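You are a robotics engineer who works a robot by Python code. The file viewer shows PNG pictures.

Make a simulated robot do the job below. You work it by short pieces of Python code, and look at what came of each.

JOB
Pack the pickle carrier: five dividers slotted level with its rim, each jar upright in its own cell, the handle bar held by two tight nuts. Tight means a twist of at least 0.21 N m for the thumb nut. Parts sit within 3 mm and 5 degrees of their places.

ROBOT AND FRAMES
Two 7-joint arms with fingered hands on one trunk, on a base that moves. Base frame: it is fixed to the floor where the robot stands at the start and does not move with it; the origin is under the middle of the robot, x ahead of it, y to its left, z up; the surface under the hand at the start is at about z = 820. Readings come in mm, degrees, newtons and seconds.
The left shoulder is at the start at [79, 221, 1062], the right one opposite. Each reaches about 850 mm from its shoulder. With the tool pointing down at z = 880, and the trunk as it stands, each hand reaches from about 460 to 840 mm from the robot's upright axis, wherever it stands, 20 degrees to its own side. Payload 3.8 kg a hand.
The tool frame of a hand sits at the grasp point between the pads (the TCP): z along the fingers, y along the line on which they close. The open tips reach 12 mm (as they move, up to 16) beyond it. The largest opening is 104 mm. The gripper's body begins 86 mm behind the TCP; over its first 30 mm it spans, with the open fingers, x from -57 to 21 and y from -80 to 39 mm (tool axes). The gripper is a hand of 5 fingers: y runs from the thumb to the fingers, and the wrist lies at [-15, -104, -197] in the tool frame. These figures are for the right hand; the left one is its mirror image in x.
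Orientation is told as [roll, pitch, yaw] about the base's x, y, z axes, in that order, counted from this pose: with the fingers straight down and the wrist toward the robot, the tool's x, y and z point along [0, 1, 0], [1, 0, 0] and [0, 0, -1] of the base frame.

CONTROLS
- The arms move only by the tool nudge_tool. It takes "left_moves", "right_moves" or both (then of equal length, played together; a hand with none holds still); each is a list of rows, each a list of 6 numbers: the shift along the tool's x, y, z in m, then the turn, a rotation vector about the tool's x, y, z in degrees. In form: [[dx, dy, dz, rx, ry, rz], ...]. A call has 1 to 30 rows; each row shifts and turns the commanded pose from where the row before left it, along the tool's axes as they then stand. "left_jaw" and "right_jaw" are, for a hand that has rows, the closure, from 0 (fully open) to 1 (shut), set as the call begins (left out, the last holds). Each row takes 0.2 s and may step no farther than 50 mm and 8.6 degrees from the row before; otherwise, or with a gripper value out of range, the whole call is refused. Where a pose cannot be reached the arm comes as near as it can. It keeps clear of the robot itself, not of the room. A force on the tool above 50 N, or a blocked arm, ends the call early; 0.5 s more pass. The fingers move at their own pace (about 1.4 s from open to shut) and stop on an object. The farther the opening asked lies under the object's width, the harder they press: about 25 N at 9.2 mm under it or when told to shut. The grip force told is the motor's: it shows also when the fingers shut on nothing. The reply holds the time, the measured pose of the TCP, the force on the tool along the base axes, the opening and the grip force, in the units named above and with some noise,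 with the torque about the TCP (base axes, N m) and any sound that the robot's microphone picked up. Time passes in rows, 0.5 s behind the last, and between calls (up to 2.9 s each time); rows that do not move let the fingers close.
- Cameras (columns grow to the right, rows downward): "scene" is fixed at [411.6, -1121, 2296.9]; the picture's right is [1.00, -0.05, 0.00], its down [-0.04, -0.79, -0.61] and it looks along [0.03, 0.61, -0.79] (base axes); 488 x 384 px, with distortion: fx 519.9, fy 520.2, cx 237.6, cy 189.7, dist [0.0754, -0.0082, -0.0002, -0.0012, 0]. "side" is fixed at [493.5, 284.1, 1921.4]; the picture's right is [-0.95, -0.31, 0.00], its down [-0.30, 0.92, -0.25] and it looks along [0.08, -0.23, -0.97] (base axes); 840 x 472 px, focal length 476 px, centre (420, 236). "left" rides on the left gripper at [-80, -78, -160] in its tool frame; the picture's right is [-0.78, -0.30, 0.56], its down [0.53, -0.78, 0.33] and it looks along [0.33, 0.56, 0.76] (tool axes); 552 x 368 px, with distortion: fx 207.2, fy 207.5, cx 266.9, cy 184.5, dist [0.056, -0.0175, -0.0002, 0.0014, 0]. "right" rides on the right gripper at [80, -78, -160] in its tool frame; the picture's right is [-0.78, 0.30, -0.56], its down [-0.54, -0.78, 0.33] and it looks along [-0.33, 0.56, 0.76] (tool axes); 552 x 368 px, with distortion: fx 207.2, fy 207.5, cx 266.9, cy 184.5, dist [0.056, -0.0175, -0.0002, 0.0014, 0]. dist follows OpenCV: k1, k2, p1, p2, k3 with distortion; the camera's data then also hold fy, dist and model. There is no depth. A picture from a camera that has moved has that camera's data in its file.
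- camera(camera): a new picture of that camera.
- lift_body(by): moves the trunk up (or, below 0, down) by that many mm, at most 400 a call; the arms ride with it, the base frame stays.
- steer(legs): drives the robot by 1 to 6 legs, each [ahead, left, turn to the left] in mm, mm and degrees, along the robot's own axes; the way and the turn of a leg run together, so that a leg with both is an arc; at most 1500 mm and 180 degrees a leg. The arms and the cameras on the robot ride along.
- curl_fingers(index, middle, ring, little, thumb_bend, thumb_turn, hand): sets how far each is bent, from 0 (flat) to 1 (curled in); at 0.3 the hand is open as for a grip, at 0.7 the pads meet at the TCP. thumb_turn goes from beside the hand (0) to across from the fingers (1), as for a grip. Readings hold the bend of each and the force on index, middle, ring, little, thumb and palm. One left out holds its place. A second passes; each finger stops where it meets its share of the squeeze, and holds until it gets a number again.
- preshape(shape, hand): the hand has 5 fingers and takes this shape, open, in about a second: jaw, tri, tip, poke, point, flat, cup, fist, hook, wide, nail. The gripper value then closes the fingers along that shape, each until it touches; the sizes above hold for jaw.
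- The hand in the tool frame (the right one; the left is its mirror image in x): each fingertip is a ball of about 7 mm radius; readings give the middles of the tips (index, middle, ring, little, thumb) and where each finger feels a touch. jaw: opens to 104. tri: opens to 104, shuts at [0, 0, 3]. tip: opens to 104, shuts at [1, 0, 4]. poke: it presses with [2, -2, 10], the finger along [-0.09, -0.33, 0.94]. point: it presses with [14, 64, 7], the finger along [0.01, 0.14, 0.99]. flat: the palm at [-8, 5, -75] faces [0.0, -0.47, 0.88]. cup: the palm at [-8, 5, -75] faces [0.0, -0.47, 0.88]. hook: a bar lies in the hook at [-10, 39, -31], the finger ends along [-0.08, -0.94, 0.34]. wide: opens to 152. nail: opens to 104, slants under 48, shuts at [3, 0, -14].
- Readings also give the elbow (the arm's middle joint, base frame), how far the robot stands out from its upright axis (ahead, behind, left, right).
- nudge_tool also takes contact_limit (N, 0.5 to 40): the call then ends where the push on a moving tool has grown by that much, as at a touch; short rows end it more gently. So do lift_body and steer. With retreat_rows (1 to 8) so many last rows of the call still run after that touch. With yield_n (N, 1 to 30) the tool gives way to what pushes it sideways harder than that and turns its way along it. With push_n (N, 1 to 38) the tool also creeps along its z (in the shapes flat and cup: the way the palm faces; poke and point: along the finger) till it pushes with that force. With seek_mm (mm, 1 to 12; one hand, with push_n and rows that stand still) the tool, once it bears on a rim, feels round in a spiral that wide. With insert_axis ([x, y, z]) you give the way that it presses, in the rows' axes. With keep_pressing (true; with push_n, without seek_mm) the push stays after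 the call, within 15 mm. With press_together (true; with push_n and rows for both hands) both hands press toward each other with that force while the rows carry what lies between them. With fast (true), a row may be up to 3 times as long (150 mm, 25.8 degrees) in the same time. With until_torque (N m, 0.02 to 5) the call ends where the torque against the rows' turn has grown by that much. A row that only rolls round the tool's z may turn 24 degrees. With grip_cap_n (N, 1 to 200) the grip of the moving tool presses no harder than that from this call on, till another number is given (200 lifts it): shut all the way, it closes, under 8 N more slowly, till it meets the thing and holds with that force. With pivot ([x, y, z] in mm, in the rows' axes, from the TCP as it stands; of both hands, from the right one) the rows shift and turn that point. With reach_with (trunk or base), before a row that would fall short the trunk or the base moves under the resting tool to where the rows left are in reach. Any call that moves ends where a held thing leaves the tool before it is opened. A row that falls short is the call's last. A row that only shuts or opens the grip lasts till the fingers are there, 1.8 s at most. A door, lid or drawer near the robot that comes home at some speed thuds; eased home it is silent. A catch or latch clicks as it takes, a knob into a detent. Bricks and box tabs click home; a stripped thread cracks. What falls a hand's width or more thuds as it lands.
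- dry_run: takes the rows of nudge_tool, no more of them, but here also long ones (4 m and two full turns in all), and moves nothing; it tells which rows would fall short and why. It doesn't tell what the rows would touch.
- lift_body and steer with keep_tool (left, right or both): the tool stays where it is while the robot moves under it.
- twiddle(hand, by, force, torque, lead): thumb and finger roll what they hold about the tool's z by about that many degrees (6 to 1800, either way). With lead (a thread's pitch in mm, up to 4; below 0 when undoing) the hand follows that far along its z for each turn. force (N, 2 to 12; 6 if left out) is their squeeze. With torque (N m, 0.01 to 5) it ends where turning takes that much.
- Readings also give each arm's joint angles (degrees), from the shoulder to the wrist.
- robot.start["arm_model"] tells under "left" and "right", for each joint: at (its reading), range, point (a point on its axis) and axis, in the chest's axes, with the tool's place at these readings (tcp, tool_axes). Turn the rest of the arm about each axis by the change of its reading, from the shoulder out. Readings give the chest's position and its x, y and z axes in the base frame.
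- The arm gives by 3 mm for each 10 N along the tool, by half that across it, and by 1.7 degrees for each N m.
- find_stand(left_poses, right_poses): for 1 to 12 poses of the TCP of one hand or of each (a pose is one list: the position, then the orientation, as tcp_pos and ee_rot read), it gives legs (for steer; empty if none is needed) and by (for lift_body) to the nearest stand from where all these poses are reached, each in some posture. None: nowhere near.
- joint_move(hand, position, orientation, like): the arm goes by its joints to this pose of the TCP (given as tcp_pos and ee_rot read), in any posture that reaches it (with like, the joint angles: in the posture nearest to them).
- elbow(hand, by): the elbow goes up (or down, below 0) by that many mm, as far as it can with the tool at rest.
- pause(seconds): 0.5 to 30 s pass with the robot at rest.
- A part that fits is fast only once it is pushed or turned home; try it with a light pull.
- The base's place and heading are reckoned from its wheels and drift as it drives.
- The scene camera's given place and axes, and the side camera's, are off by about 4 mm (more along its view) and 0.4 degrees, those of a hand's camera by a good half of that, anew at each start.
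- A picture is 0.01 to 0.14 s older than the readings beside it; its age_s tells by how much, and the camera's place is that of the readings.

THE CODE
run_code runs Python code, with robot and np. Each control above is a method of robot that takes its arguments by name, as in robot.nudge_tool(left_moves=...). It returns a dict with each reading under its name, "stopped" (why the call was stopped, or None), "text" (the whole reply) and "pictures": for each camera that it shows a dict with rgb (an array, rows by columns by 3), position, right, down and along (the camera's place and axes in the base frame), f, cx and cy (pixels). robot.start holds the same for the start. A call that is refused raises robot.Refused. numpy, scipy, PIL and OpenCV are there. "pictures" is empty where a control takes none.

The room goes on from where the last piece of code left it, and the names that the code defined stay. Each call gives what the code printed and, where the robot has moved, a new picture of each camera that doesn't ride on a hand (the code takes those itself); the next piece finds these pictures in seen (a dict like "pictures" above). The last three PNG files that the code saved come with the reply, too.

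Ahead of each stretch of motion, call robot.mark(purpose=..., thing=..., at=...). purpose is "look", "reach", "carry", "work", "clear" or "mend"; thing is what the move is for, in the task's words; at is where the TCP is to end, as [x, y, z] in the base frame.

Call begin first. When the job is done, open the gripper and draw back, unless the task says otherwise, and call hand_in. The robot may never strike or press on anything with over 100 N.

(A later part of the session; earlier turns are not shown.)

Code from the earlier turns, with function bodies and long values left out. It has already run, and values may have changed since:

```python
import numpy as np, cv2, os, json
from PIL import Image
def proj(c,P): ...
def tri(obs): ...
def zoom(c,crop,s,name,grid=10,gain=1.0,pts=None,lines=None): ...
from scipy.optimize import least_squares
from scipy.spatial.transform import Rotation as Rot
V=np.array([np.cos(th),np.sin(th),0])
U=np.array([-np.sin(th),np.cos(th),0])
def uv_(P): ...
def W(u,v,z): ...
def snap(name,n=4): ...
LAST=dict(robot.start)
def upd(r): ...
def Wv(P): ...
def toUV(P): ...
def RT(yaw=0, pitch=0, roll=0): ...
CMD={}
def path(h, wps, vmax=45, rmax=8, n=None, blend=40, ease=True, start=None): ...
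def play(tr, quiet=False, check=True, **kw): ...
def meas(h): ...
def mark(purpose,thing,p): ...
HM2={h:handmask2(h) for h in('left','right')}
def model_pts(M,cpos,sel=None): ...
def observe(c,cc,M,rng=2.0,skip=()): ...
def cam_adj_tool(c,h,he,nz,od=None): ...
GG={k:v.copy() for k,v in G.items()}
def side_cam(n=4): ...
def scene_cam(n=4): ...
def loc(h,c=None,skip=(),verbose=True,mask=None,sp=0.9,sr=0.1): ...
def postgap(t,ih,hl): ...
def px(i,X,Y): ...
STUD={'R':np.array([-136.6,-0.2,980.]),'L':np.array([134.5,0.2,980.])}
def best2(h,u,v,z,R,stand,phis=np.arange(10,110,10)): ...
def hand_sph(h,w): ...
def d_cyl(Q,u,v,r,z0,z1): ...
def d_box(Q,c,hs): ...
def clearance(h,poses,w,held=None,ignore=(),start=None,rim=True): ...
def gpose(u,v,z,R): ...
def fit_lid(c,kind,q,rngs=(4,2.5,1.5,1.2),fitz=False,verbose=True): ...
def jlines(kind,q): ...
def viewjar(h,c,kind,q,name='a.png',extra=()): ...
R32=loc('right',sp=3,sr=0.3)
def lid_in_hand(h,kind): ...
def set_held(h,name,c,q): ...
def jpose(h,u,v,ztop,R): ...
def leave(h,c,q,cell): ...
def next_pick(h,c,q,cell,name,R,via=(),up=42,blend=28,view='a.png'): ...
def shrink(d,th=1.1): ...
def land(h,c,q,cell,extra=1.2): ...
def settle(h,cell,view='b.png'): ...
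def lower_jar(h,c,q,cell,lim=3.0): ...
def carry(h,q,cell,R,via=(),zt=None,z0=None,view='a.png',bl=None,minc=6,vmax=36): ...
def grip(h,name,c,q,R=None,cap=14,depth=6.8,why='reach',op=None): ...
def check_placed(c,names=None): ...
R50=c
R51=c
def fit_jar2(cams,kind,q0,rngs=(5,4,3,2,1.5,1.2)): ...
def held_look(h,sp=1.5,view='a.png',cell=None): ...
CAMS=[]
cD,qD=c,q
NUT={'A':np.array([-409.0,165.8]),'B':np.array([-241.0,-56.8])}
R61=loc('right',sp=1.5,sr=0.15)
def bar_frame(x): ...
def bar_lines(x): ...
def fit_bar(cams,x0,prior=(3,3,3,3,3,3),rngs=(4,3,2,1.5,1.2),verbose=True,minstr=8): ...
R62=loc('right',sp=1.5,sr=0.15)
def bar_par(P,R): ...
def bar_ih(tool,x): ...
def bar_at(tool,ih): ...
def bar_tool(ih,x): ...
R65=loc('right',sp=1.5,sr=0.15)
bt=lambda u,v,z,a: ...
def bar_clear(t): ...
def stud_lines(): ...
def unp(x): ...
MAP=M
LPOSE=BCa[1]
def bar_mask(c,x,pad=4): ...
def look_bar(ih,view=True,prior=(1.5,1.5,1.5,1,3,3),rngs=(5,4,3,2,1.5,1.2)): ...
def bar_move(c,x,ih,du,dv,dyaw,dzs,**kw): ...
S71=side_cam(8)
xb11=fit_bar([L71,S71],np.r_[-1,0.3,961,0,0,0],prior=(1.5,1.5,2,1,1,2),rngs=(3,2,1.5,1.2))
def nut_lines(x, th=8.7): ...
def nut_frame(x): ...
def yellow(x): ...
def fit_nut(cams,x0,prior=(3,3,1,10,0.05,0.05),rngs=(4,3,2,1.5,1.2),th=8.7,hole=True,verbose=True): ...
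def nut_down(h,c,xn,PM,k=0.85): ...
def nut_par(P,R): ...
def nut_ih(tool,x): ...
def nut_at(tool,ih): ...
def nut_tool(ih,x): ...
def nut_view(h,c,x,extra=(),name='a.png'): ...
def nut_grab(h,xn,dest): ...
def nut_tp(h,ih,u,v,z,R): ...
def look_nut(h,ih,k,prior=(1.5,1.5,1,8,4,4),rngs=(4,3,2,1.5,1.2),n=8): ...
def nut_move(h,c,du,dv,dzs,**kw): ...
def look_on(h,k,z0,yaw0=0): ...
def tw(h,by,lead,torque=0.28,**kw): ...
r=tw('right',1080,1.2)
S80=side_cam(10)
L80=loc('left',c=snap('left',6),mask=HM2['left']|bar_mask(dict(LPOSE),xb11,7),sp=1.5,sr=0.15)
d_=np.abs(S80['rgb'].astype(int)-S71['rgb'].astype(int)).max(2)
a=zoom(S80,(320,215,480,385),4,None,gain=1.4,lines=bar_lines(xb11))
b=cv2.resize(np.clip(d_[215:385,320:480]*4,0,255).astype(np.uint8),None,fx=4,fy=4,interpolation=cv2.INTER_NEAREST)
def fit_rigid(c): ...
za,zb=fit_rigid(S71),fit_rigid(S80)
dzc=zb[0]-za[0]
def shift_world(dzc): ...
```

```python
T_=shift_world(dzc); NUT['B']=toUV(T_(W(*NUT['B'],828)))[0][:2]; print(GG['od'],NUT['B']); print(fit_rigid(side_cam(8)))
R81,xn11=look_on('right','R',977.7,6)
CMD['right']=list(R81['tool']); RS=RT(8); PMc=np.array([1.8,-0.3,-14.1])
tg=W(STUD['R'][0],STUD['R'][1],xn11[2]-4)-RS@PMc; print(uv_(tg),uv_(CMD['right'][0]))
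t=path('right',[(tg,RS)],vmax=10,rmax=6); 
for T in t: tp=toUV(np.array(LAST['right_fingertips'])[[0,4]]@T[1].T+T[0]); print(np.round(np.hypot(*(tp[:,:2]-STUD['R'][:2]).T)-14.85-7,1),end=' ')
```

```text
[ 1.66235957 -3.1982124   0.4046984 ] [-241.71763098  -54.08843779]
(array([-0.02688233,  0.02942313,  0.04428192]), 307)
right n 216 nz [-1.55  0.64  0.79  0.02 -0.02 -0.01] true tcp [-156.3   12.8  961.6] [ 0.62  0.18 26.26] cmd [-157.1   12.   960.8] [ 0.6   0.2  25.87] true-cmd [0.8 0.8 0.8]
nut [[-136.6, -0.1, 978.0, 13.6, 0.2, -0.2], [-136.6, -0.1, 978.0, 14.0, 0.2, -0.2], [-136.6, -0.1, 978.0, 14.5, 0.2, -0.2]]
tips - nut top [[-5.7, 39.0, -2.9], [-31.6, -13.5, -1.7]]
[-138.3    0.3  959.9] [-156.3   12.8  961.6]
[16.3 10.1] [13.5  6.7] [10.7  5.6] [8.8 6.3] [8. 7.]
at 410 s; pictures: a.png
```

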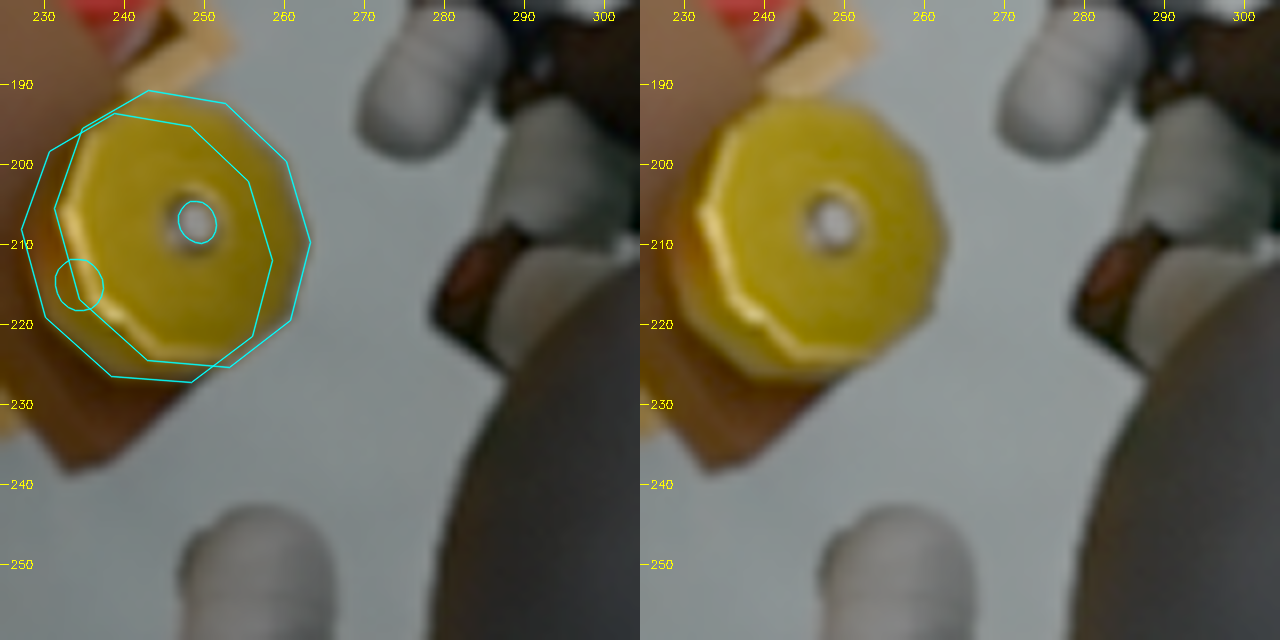

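```python
mark('mend','thumb nut',tg); r=play({'right':t})
R82,xn12=look_on('right','R',978,14)
```

```text
right t 411.5 tcp [-140.6   -1.4  959.5] cmd [-138.3    0.3  959.9] rot [-0.2 -0.1  7.4] F [0.1, -0.2, -0.6] M [0.01, -0.05, -0.01] w 44.4 g 0.0 ff [0.0, 0.1, 0.0, 0.0, 0.1, 0.0] 
   q [84.4, 15.3, -88.1, 109.8, 42.9, -94.0, 90.7] elbow [-497.6  -73.9 1147.4] stopped None
   extra {"right joints allow a turn about the tool's z of": [100.0, -230.0]}
right n 183 nz [-1.92  0.03  0.16  0.03  0.04 -0.03] true tcp [-138.9    1.   959.8] [-0.12 -0.03  7.89] cmd [-138.3    0.3  959.9] [0. 0. 8.] true-cmd [-0.6  0.7 -0.1]
nut [[-136.6, -0.1, 977.7, 13.2, -0.1, -0.2], [-136.5, -0.2, 977.8, 14.9, -0.0, -0.1], [-136.7, -0.2, 977.7, 45.7, -0.0, -0.1]]
tips - nut top [[2.9, 30.3, -4.3], [-5.1, -27.8, -3.4]]
at 412 s; pictures: scene, side, a.png
```

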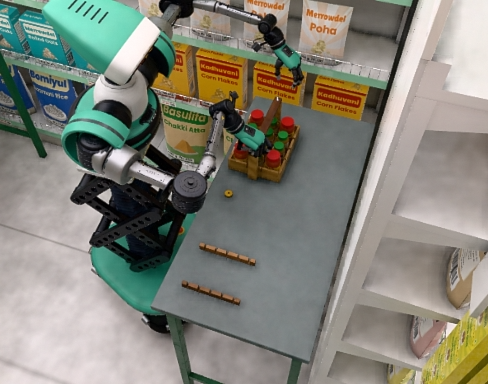

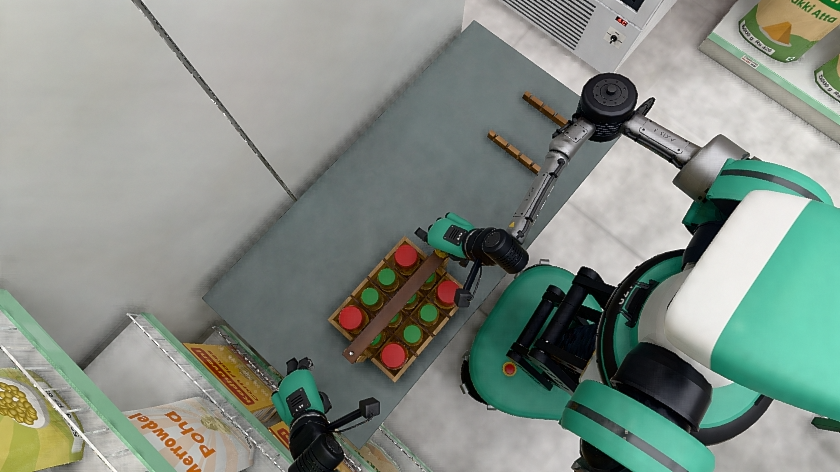

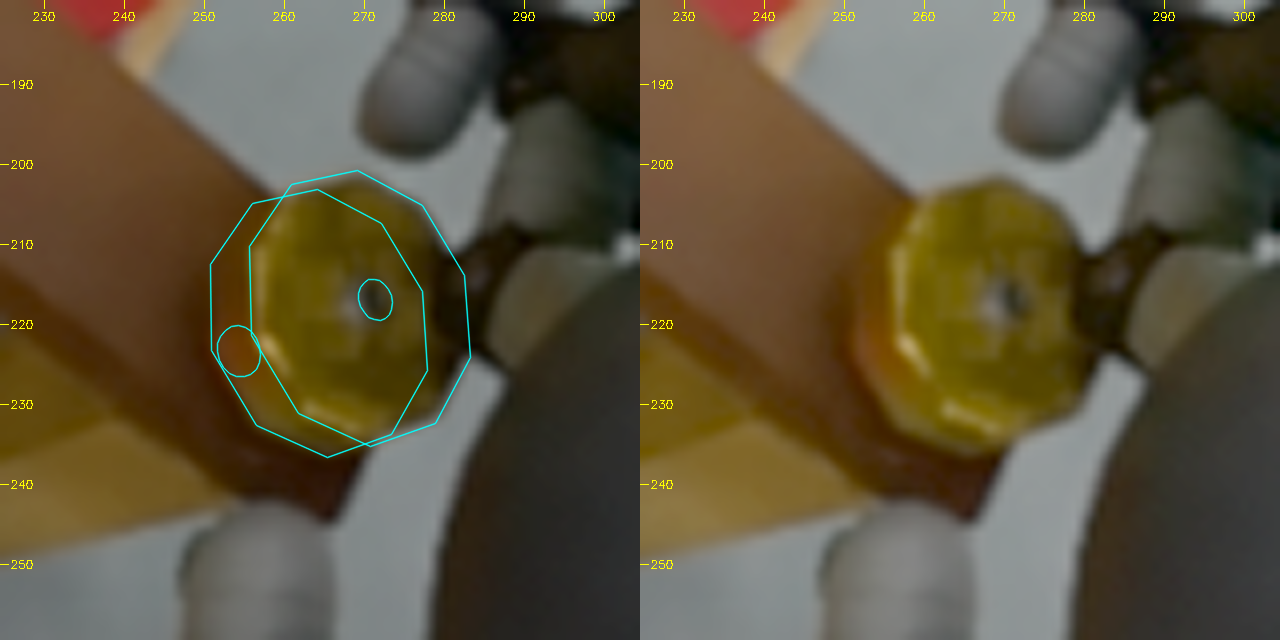

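```python
mark('work','thumb nut',CMD['right'][0]-[0,0,9])
r=tw('right',360,1.25,torque=None) if False else upd(robot.twiddle(hand='right',by=360,lead=1.25)); print(r['t'],r['stopped'],r['text'][r['text'].find('right_tcp_pos'):])
CMD['right']=list(meas('right')); R83,xn13=look_on('right','R',976.6,0)
```

```text
419.7 it turns too hard, or the strokes slip, at about 0.13 N m right_tcp_pos: [518.7, 66.9, 959.0]
right_ee_rot: [-0.3, -0.1, -15.0]
right_wrist_force: [-0.6, 1.3, 0.5]
right_mean force: [-0.16, -0.29, 0.86]
right_moment: [0.01, 0.04, -0.05]
right_grip_width: 29.9
right_grip_force: 0.2
right_shape: nail
right_bend: [0.7, 0.94, 0.96, 0.97, 0.5, 1.0]
right_finger forces: [0.0, 0.0, 0.0, 0.1, 0.0, 0.0]
right_fingertips: [[3.0, 22.7, -12.4], [-8.9, -3.3, -50.0], [-25.7, -5.7, -57.0], [-37.4, -6.8, -63.4], [2.3, -24.2, -14.5]]
right_joint angles: [84.3, 15.3, -88.2, 109.5, 42.8, -93.8, 90.5]
right_elbow: [315.0, -233.6, 1145.6]
trunk travel left (down, up): [-274.0, 182.0]
robot x, y, heading: [79.8, 114.8, -16.1]
stands out: [549.0, 359.0, 570.0, 349.0]
chest position: [78.8, 114.9, 1203.9]
chest axes: [[0.957, -0.2765, -0.0879], [0.2776, 0.9607, -0.0001], [0.0845, -0.0243, 0.9961]]
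fingers rolled: 56.0
strokes: 2
stopped: it turns too hard, or the strokes slip, at about 0.13 N m
right n 188 nz [-0.36  0.5  -0.23 -0.02  0.    0.06] true tcp [-138.6    2.   958.8] [-0.19 -0.07  7.91] cmd [-139.7    0.1  959. ] [-0.16 -0.07  7.45] true-cmd [ 1.   1.9 -0.2]
nut [[-136.5, -0.1, 977.5, -15.0, 0.1, -0.3], [-136.6, -0.1, 977.4, 13.8, 0.0, -0.1], [-136.5, -0.1, 977.6, 18.4, 0.0, -0.3]]
tips - nut top [[4.1, 24.2, -6.3], [-3.1, -22.2, -4.2]]
at 420 s; pictures: scene, side, a.png
```

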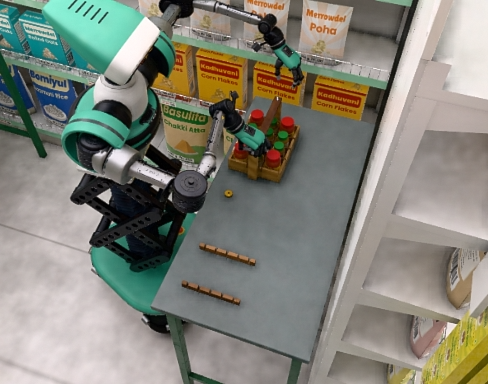

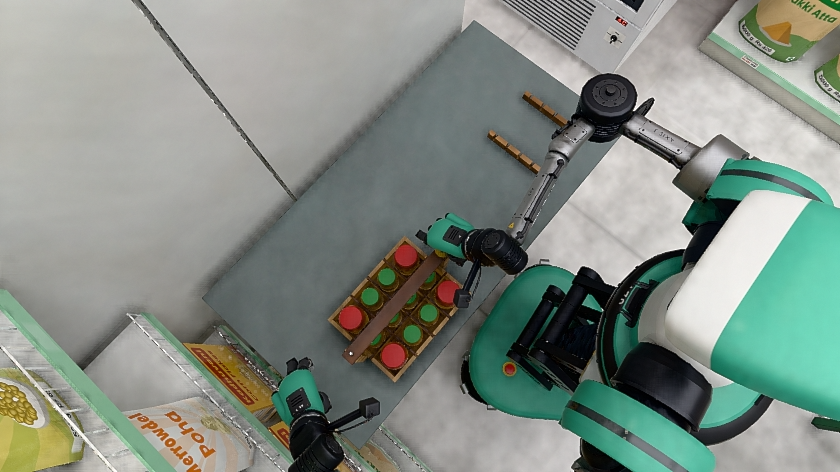

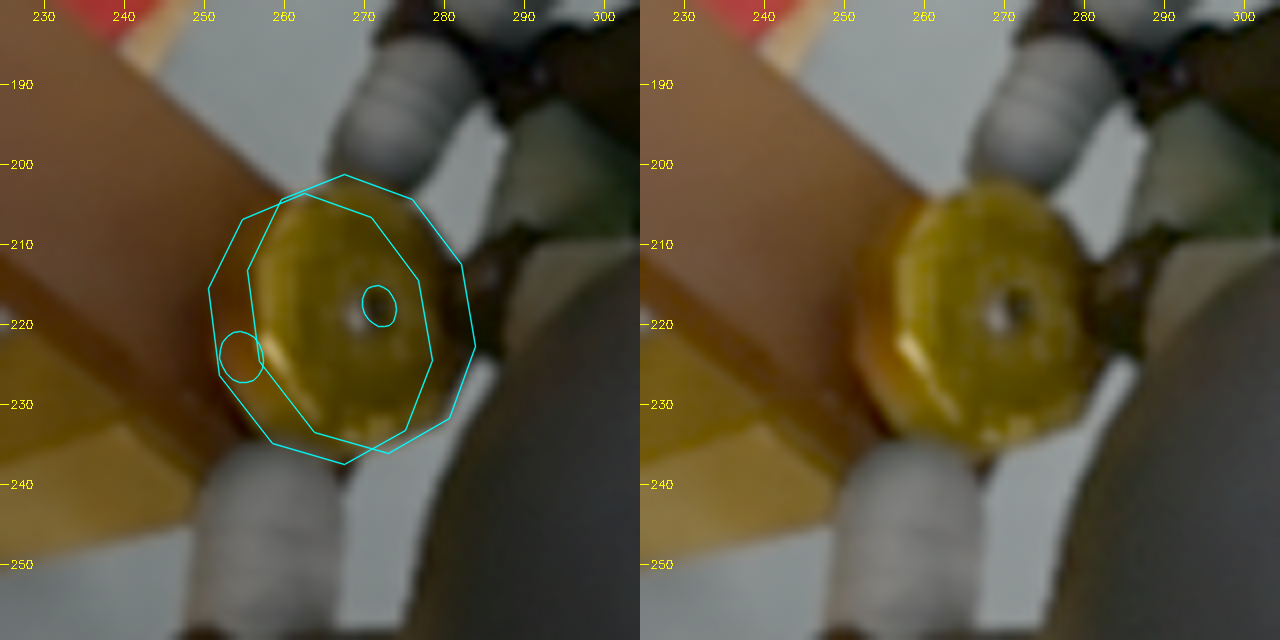

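```python
S83=side_cam(10); C83=scene_cam(12); L83=loc('left',c=snap('left',6),mask=HM2['left']|bar_mask(dict(LPOSE),xb11,7),sp=1.5,sr=0.15); L83['mask']=HM2['left']
def nomask(c):
    d=dict(c); m=HM2['right'].copy(); cv2m=m.astype(np.uint8); cv2.circle(cv2m,(266,218),24,1,-1); d['mask']=cv2m>0; return d
Rm81=dict(R81); m=np.zeros((368,552),np.uint8); cv2.circle(m,(246,209),21,1,-1); Rm81['mask']=HM2['right']|(m>0)
xbf=fit_bar([Rm81,nomask(R83),L83,S83],xb11,prior=(1.5,1.5,4,1,3,3),rngs=(4,3,2,1.5,1.2)); P,R=bar_frame(xbf); print('bar top at holes',[np.round(toUV(P+R[:,0]*s)[0],1) for s in(135.6,-135.6)])
for c_ in(R81,R82,R83): fit_nut([c_],np.r_[STUD['R'][:2],977.7,14,0,0],prior=(.4,.4,3,15,6,6),hole=False)
zoom(R81,(150,130,310,270),7,'a.png',gain=1.7,lines=bar_lines(xbf))
zoom(R81,(190,170,290,260),11,'b.png',gain=1.9)
zoom(C83,(225,125,285,185),16,'c.png',gain=1.5,lines=bar_lines(xbf)+nut_lines(xn13)[:2])
```

```text
left n 139 nz [-1.45  0.84 -0.09  0.01  0.08 -0.06] true tcp [217.4   8.1 988.4] [  0.08  -0.26 -14.27] cmd [217.2   8.5 988.9] [  0.01  -0.32 -14.72] true-cmd [ 0.3 -0.4 -0.5]
bar [  0.31   0.38 962.53  -0.25   0.22  -0.24] sd [0.16 0.18 0.35 0.11 0.22 0.41] [[29, 27, 0, 0, 0, 0], [31, 29, 0, 0, 0, 0], [28, 30, 0, 6, 0, 13], [47, 47, 2, 6, 12, 12]]
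bar top at holes [array([135.9,  -0.2, 963.1]), array([-135.3,    1. ,  962. ])]
nut [-136.49   -0.08  977.65   13.97    1.4    -1.72] sd [0.24 0.34 0.77 2.5  2.15 2.7 ] [21]
nut [-136.58   -0.16  977.7    14.95   -0.57   -0.84] sd [0.36 0.32 0.72 3.5  3.34 2.49] [12]
nut [-136.6    -0.14  977.3    16.01    0.53   -1.54] sd [0.36 0.34 0.77 5.44 3.71 3.21] [11]
at 420 s; pictures: a.png, b.png, c.png
```

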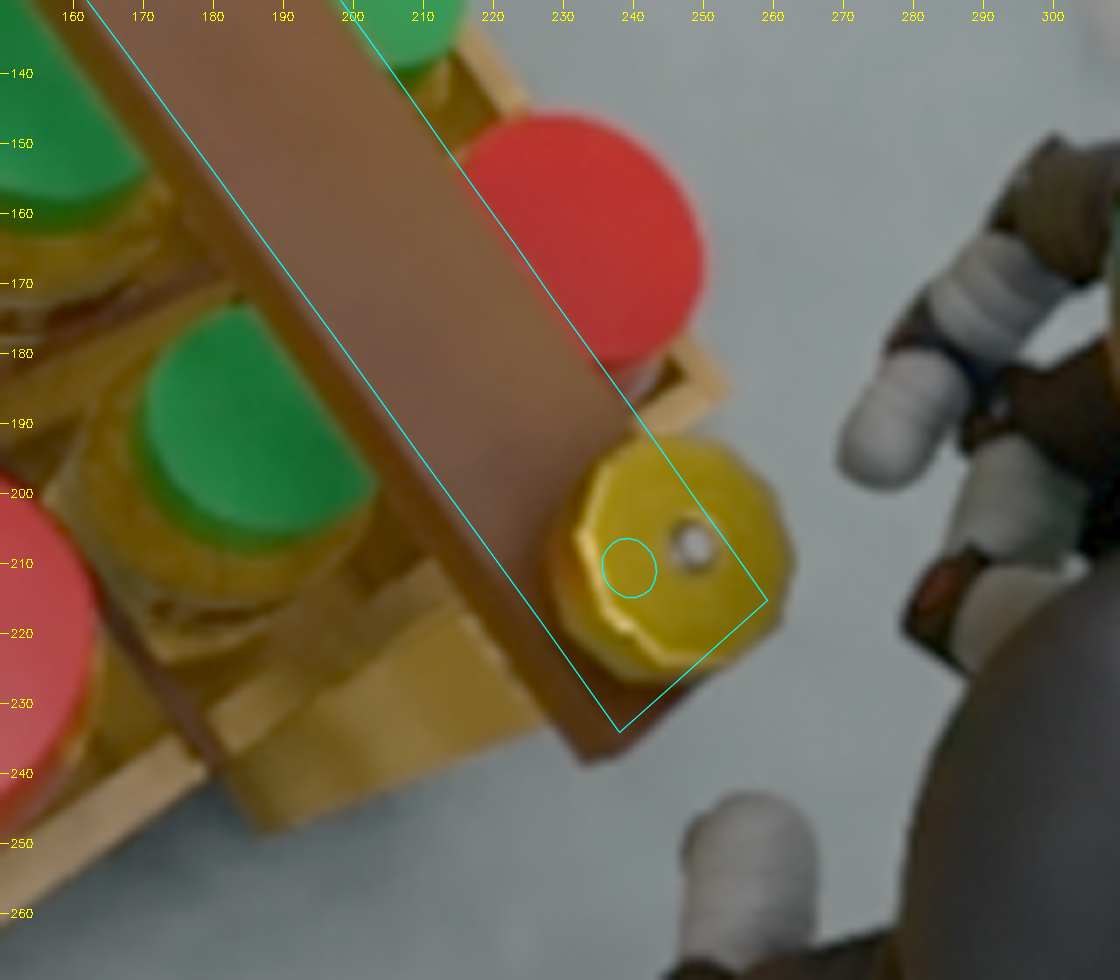

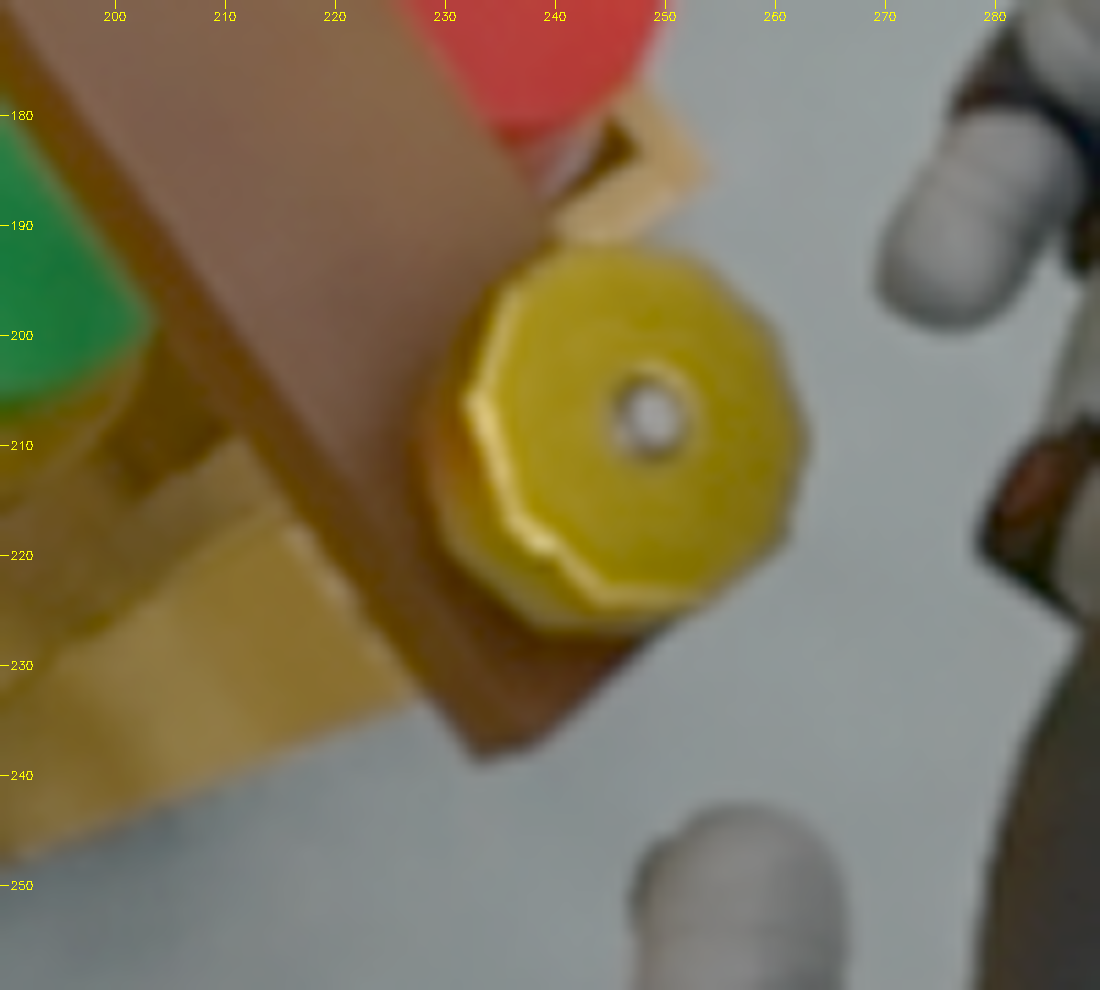

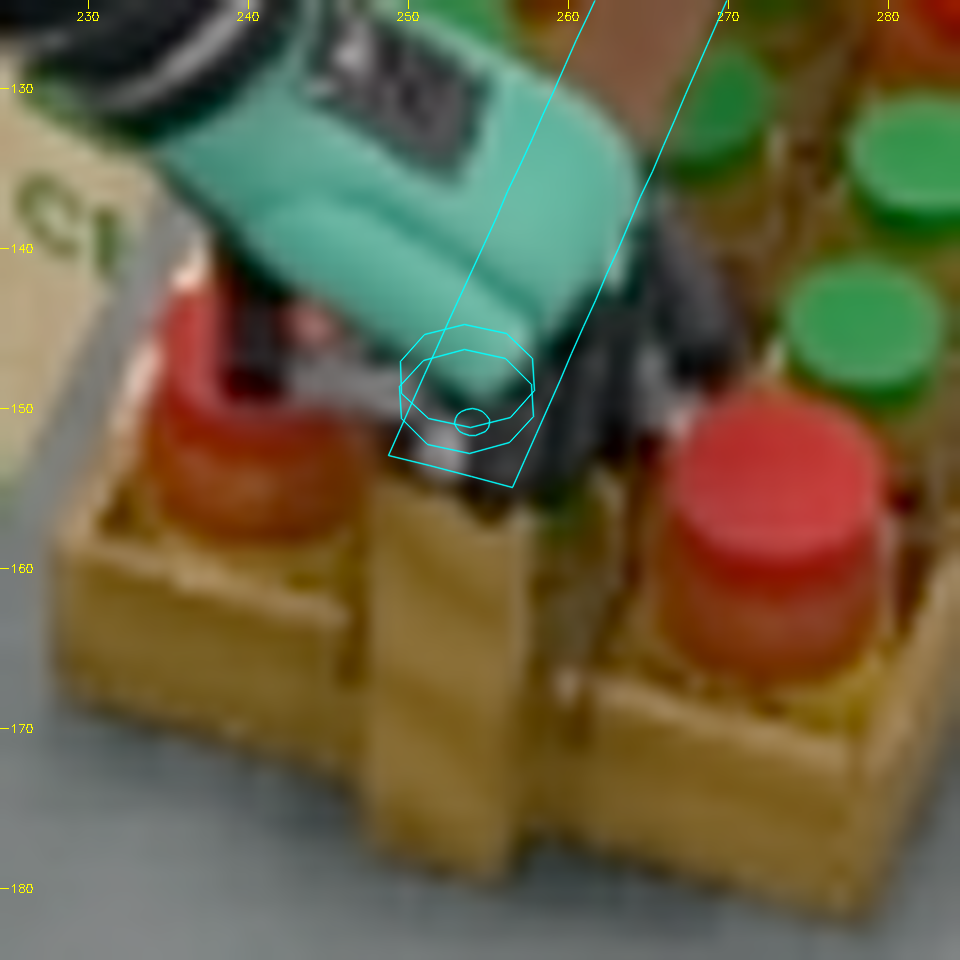

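```python
cs_=[R50,R51,cD,CAMS[4],R61,R62,R65,R32]; ims=[]; obs=[]
for c_ in cs_:
    q_=proj(c_,W(-241,-56.8,829))[0]; x0_,y0_=int(q_[0]-22),int(q_[1]-22)
    if not(0<=x0_<508 and 0<=y0_<324): print('out',q_); continue
    # centre of the dark hole
    g=c_['rgb'][y0_:y0_+44,x0_:x0_+44,:2].astype(float).sum(2); yy,xx=np.mgrid[:44,:44]; rr_=np.hypot(xx+x0_-q_[0],yy+y0_-q_[1]); sc=207/np.linalg.norm(W(-241,-56.8,829)-c_['position'])
    ring=np.median(g[(rr_>4.5*sc)&(rr_<7*sc)]); w_=np.clip((ring-g)/(ring-g[rr_<4*sc].min())-0.3,0,0.4)*(rr_<5.5*sc); cx_,cy_=(w_*xx).sum()/w_.sum()+x0_,(w_*yy).sum()/w_.sum()+y0_
    obs.append((c_,(cx_,cy_))); im=zoom(c_,(x0_,y0_,x0_+44,y0_+44),10,None,gain=1.8); cv2.drawMarker(im,(int((cx_-x0_+.5)*10),int((cy_-y0_+.5)*10)),(0,255,255),cv2.MARKER_CROSS,8,1); ims.append(im); print(uv_(c_['position']))
X,res_=tri(obs); print(uv_(X),res_)
while len(ims)%3: ims.append(ims[0]*0)
Image.fromarray(np.vstack([np.hstack(ims[i:i+3]) for i in range(0,len(ims),3)])).save('a.png')
```

```text
[-150.4  -69.8 1077.2]
[-150.7  -71.1 1052.2]
[ -43.  -184.8 1054. ]
[ -41.6 -183.7 1105.2]
[-384.2  -26.4 1044. ]
[-385.9  -20.5  999.2]
[-384.8  -18.3 1000.2]
out [-22.15874644 272.8413669 ]
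[-240.2  -56.8  830.1] [array([-0.3, -0.1]), array([-0.2, -0.2]), array([0.2, 0.2]), array([ 0.1, -0. ]), array([-0.2,  0.1]), array([0.6, 0.3]), array([-0.6, -0.3])]
at 420 s; pictures: a.png
```

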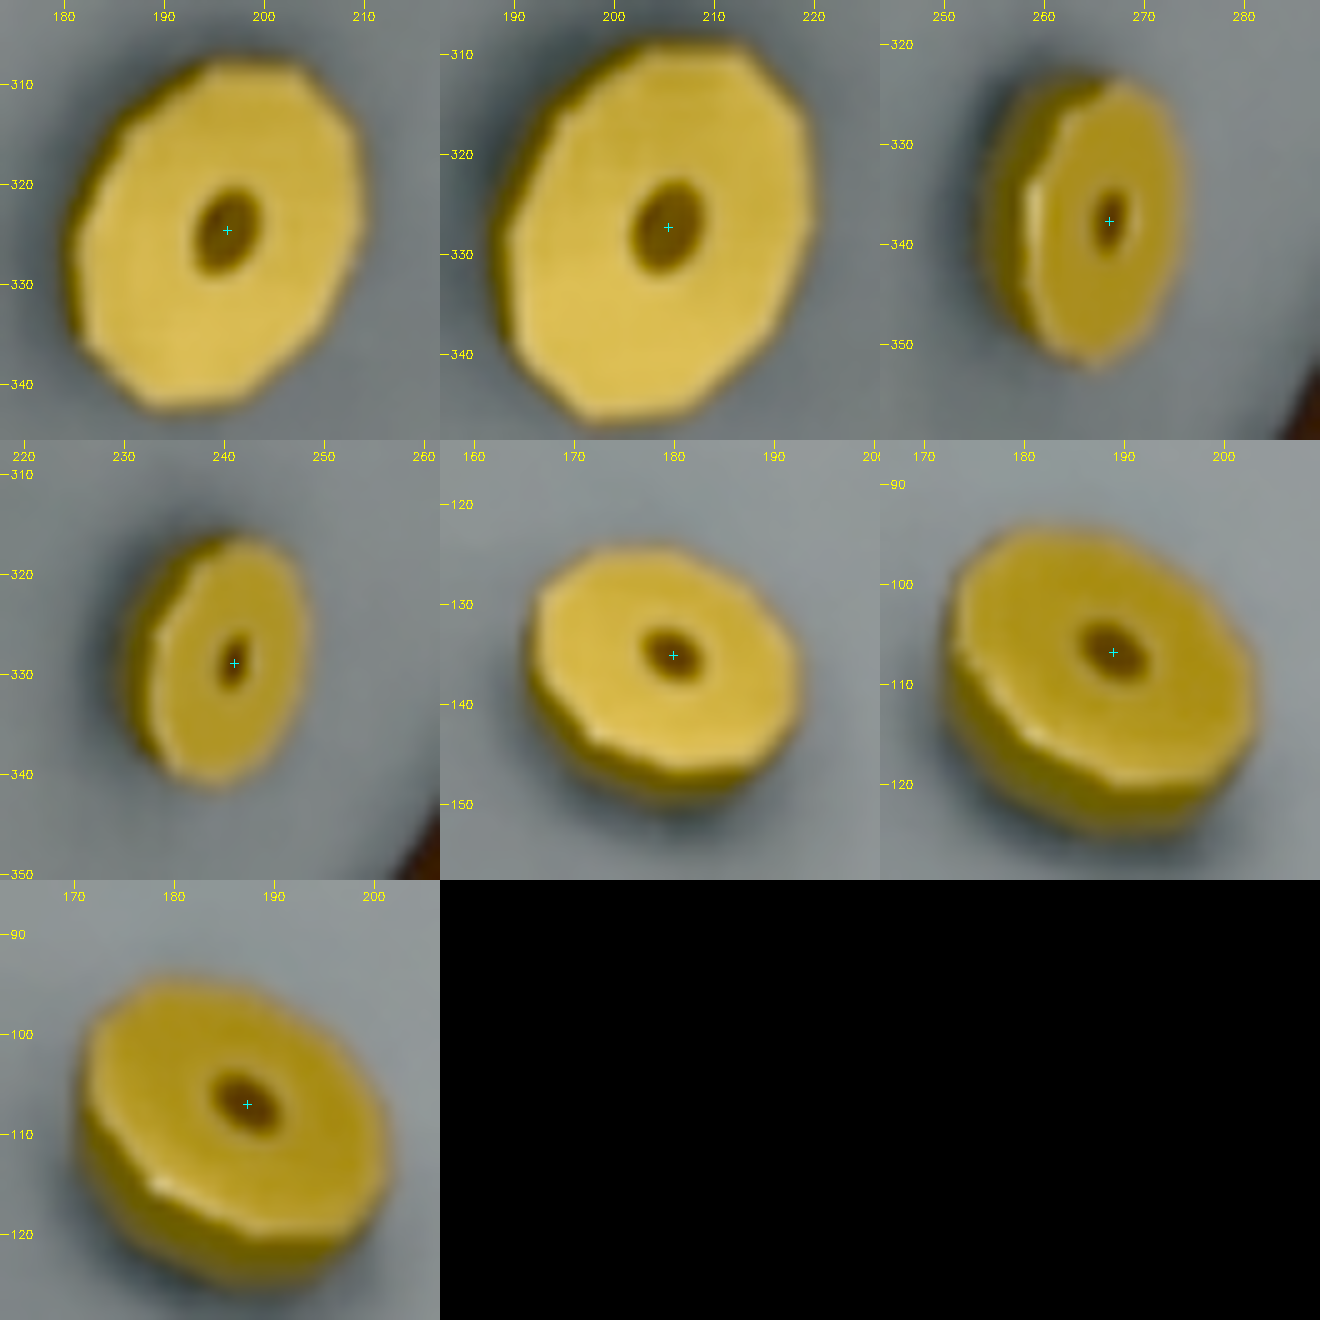

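```python
cS=side_cam(8); cC=scene_cam(8); cR=snap('right',8); cL=snap('left',6)
Image.fromarray(cv2.resize(cR['rgb'],None,fx=2,fy=2,interpolation=cv2.INTER_CUBIC)).save('r.png')
Image.fromarray(cv2.resize(cL['rgb'],None,fx=2,fy=2,interpolation=cv2.INTER_CUBIC)).save('l.png')
Image.fromarray(cv2.resize(cC['rgb'],None,fx=2,fy=2,interpolation=cv2.INTER_CUBIC)).save('c.png')
for nm,c in(('S',cS),('C',cC),('R',cR),('L',cL)):
    print(nm, uv_(np.array(c['position'])), proj(c,[W(-136.6,0,970)]))
```

```text
S [  52.7 -106.6 1922.3] [[441.70456559 250.77125536]]
C [-1277.2   354.1  2295.6] [[253.68527639 149.50136242]]
R [ -70.1  -88.2 1118.4] [[266.94026849 217.98427517]]
L [ 158.9  -86.8 1147.7] [[-10000. -10000.]]
at 420 s; pictures: r.png, l.png, c.png
```

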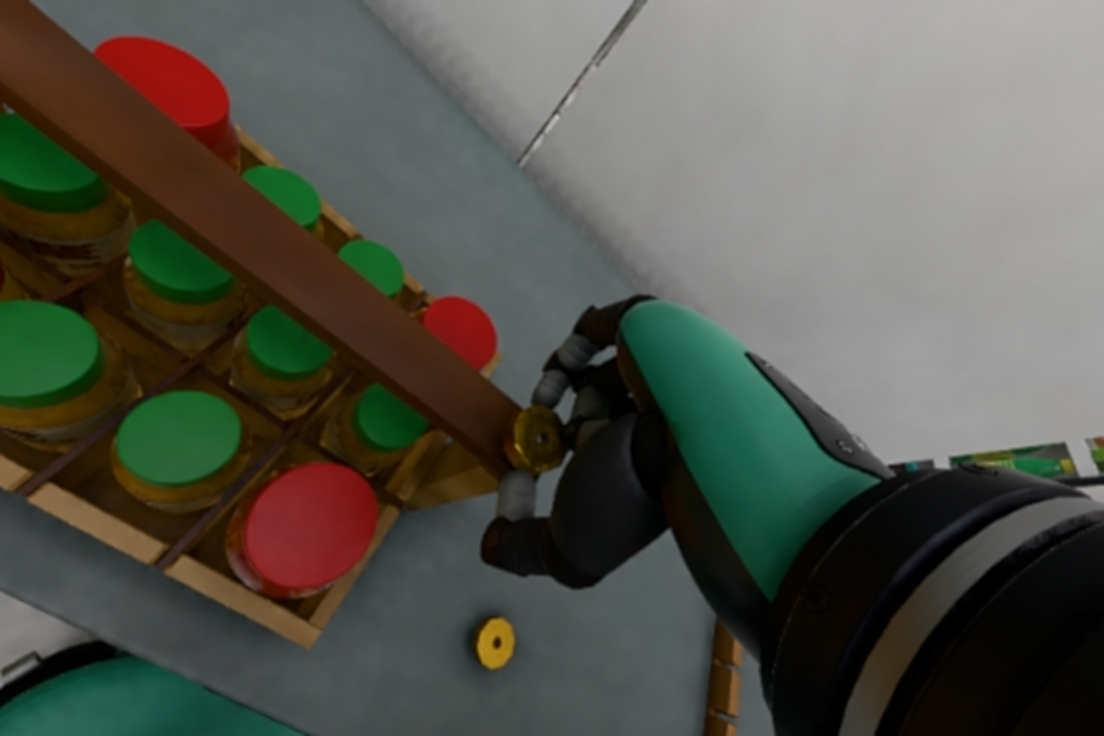

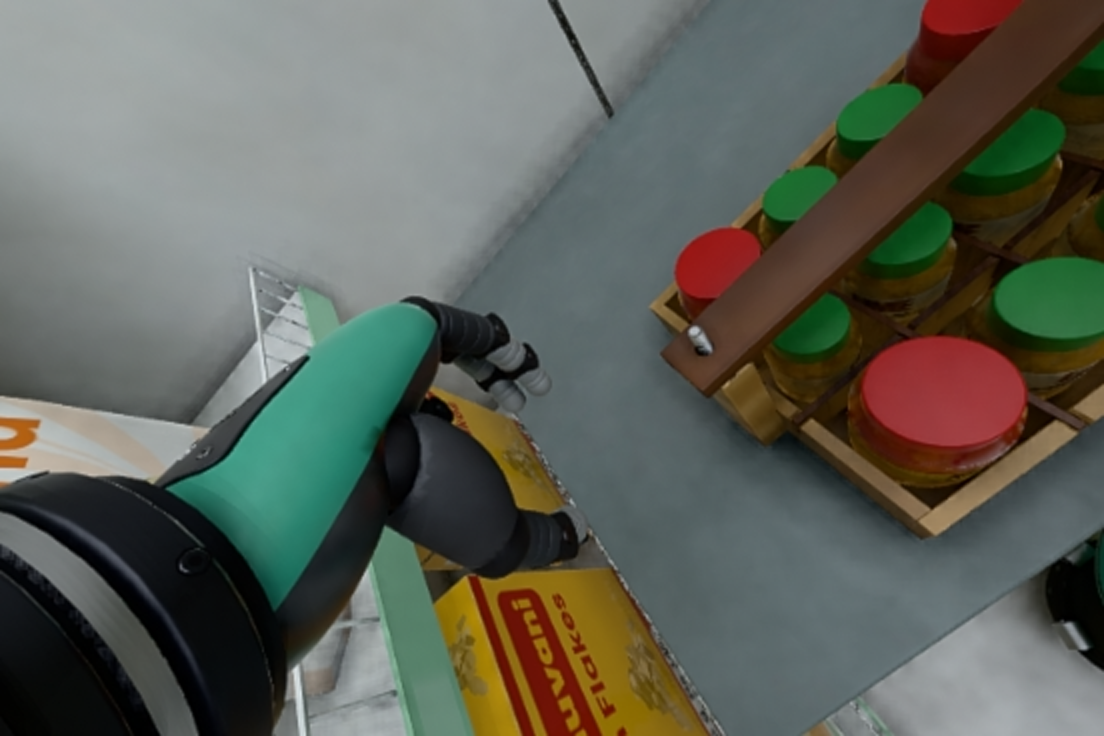

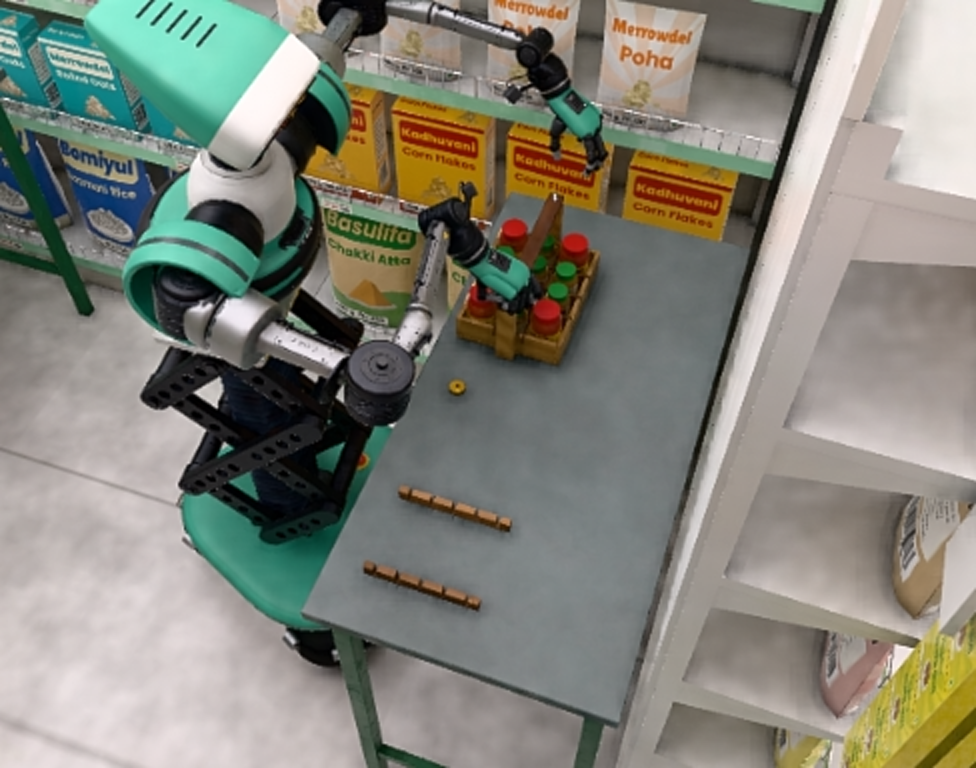

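```python
c0=cam_adj_tool(cL,'left',GG['left'],np.zeros(6),GG['od']); cl=loc('left',c=cL,mask=HM2['left']|bar_mask(c0,xb11),sp=1.5,sr=0.15)
a=zoom(cl,(320,140,390,230),9,None,gain=1.5,lines=stud_lines()+bar_lines(xb11)); b=zoom(cl,(320,140,390,230),9,None,gain=1.7); Image.fromarray(np.hstack([a,b])).save('b.png')
c,x=look_on('right','R',977.5,14)
print(xb11)
a=zoom(c,(228,300,268,342),14,None,gain=1.3); Image.fromarray(a).save('c.png')
```

```text
left n 151 nz [-1.46  0.9  -0.11 -0.01  0.07 -0.08] true tcp [217.4   8.1 988.4] [  0.07  -0.28 -14.29] cmd [217.2   8.5 988.9] [  0.01  -0.32 -14.72] true-cmd [ 0.2 -0.4 -0.5]
right n 189 nz [-0.31  0.48 -0.2  -0.02  0.02  0.06] true tcp [-138.6    2.   958.8] [-0.19 -0.06  7.92] cmd [-139.7    0.1  959. ] [-0.16 -0.07  7.45] true-cmd [ 1.   1.9 -0.2]
nut [[-136.5, -0.1, 977.5, 14.2, 0.0, -0.1], [-136.6, -0.1, 977.6, 15.6, 0.0, -0.1], [-136.7, -0.1, 977.5, 46.1, -0.0, -0.1]]
tips - nut top [[4.1, 24.2, -6.3], [-3.1, -22.1, -4.2]]
[ -0.66775954   0.19414458 961.82731183  -0.20929851  -0.28617699   0.32772779]
at 420 s; pictures: b.png, a.png, c.png
```

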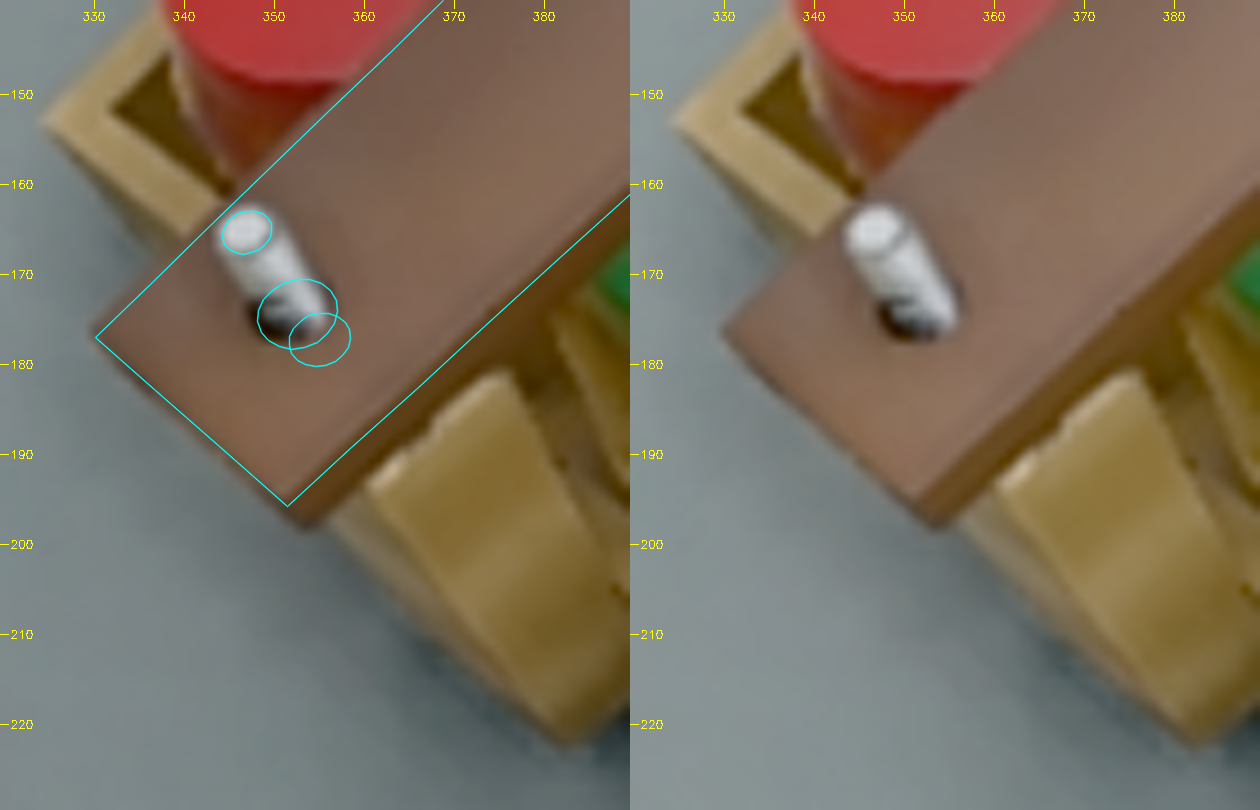

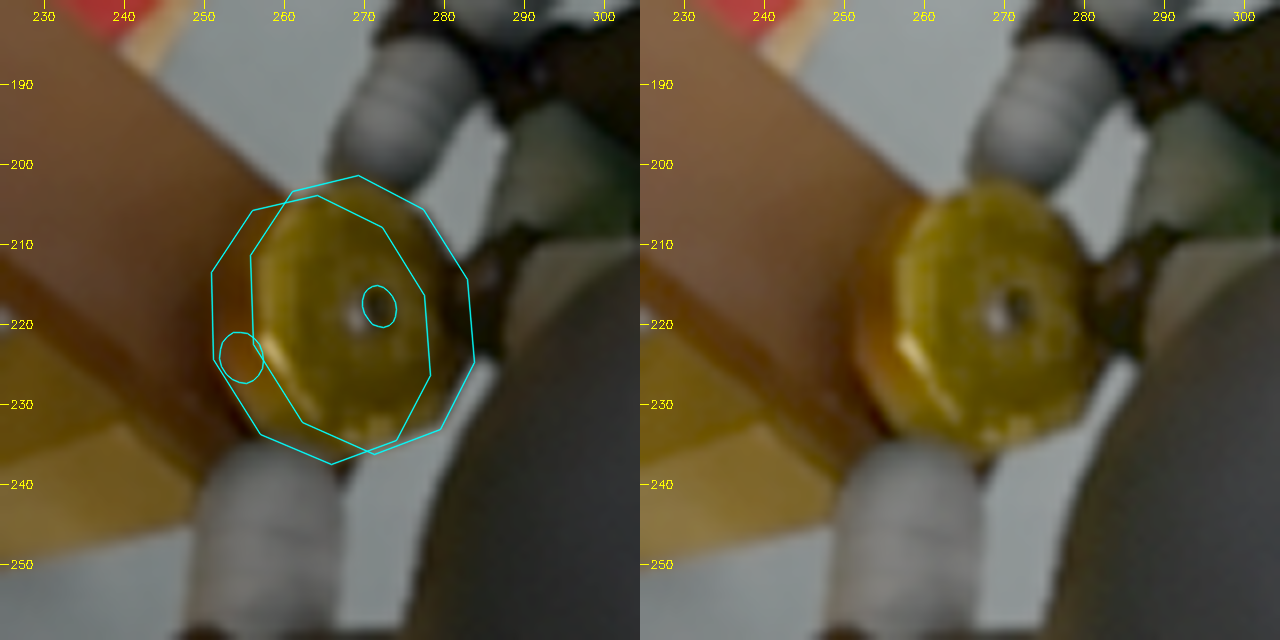

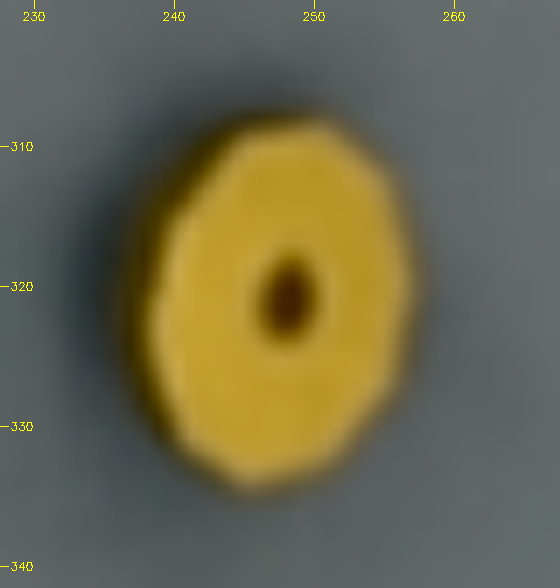

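```python
ks=[k for k,v in globals().items() if not k.startswith('_')]
print(ks[-140:])
for y in (2,14,26):
    xx=fit_nut([c],np.r_[STUD['R'][:2],977.5,y,0,0],prior=(.7,.7,3,15,6,6),hole=False,th=8.0)
print(type(MAP), (list(MAP.keys()) if isinstance(MAP,dict) else len(MAP)))
```

```text
['bar_tool', 'BI', 'R65', 'xp', 'xb5', 'S65', 'C65', 'bt', 'bar_clear', 'R66', 'L66', 'S66', 'xb6', 'stud_lines', 'MAP_OLD', 'order', 'BC', 'unp', 'obs', 'ns', 'cc', 'raw', 'cell', 'xBA', 'BCa', 'cs_', 'y0_', 'LPOSE', 'bar_mask', 'look_bar', 'R67', 'xb7', 'BI7', 'bar_move', 'R68', 'xb8', 'BI8', 'R69', 'xb9', 'BI9', 'R70', 'xb10', 'BI10', 'L70', 'S70', 'side', 'zz', 'aa', 'A_', 'Z_', 'Q', 'uv', 'RN', 'PMr', 'L71', 'S71', 'C71', 'xb11', 'nut_lines', 'nut_frame', 'yellow', 'fit_nut', 'R71', 'xn', 'nut_down', 'R72', 'xn2', 'nut_par', 'nut_ih', 'nut_at', 'nut_tool', 'nut_view', 'nut_grab', 'R73', 'xn3', 'NI', 'RS', 'nut_tp', 'look_nut', 'R74', 'xn4', 'NI4', 'nut_move', 'R75', 'xn5', 'NI5', 'S75', 'C75', 'qq', 'R76', 'xn6', 'NI6', 'S76', 'R77', 'xn7', 'NI7', 'R78', 'xn8', 'NI8', 'look_on', 'R79', 'xn9', 'time', 'tw', 'R80', 'xn10', 'S80', 'L80', 'fit_rigid', 'za', 'zb', 'dzc', 'shift_world', 'R81', 'xn11', 'PMc', 'R82', 'xn12', 'R83', 'xn13', 'S83', 'C83', 'L83', 'nomask', 'Rm81', 'xbf', 'yy', 'xx', 'rr_', 'sc', 'ring', 'w_', 'cx_', 'cy_', 'res_', 'cS', 'cC', 'cR', 'cL', 'c0']
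nut [-136.57    0.04  977.31   12.72    0.72   -0.48] sd [0.57 0.49 0.98 4.81 4.1  2.95] [12]
nut [-136.67   -0.12  977.62    9.39    0.01    0.47] sd [0.58 0.54 1.05 5.21 4.46 2.81] [9]
nut [-136.44   -0.07  977.24   19.91    1.32   -3.03] sd [0.49 0.46 0.96 3.97 3.28 3.33] [15]
<class 'dict'> ['box', 'jar', 'jp']
at 420 s; pictures: none, as the robot has not moved
```

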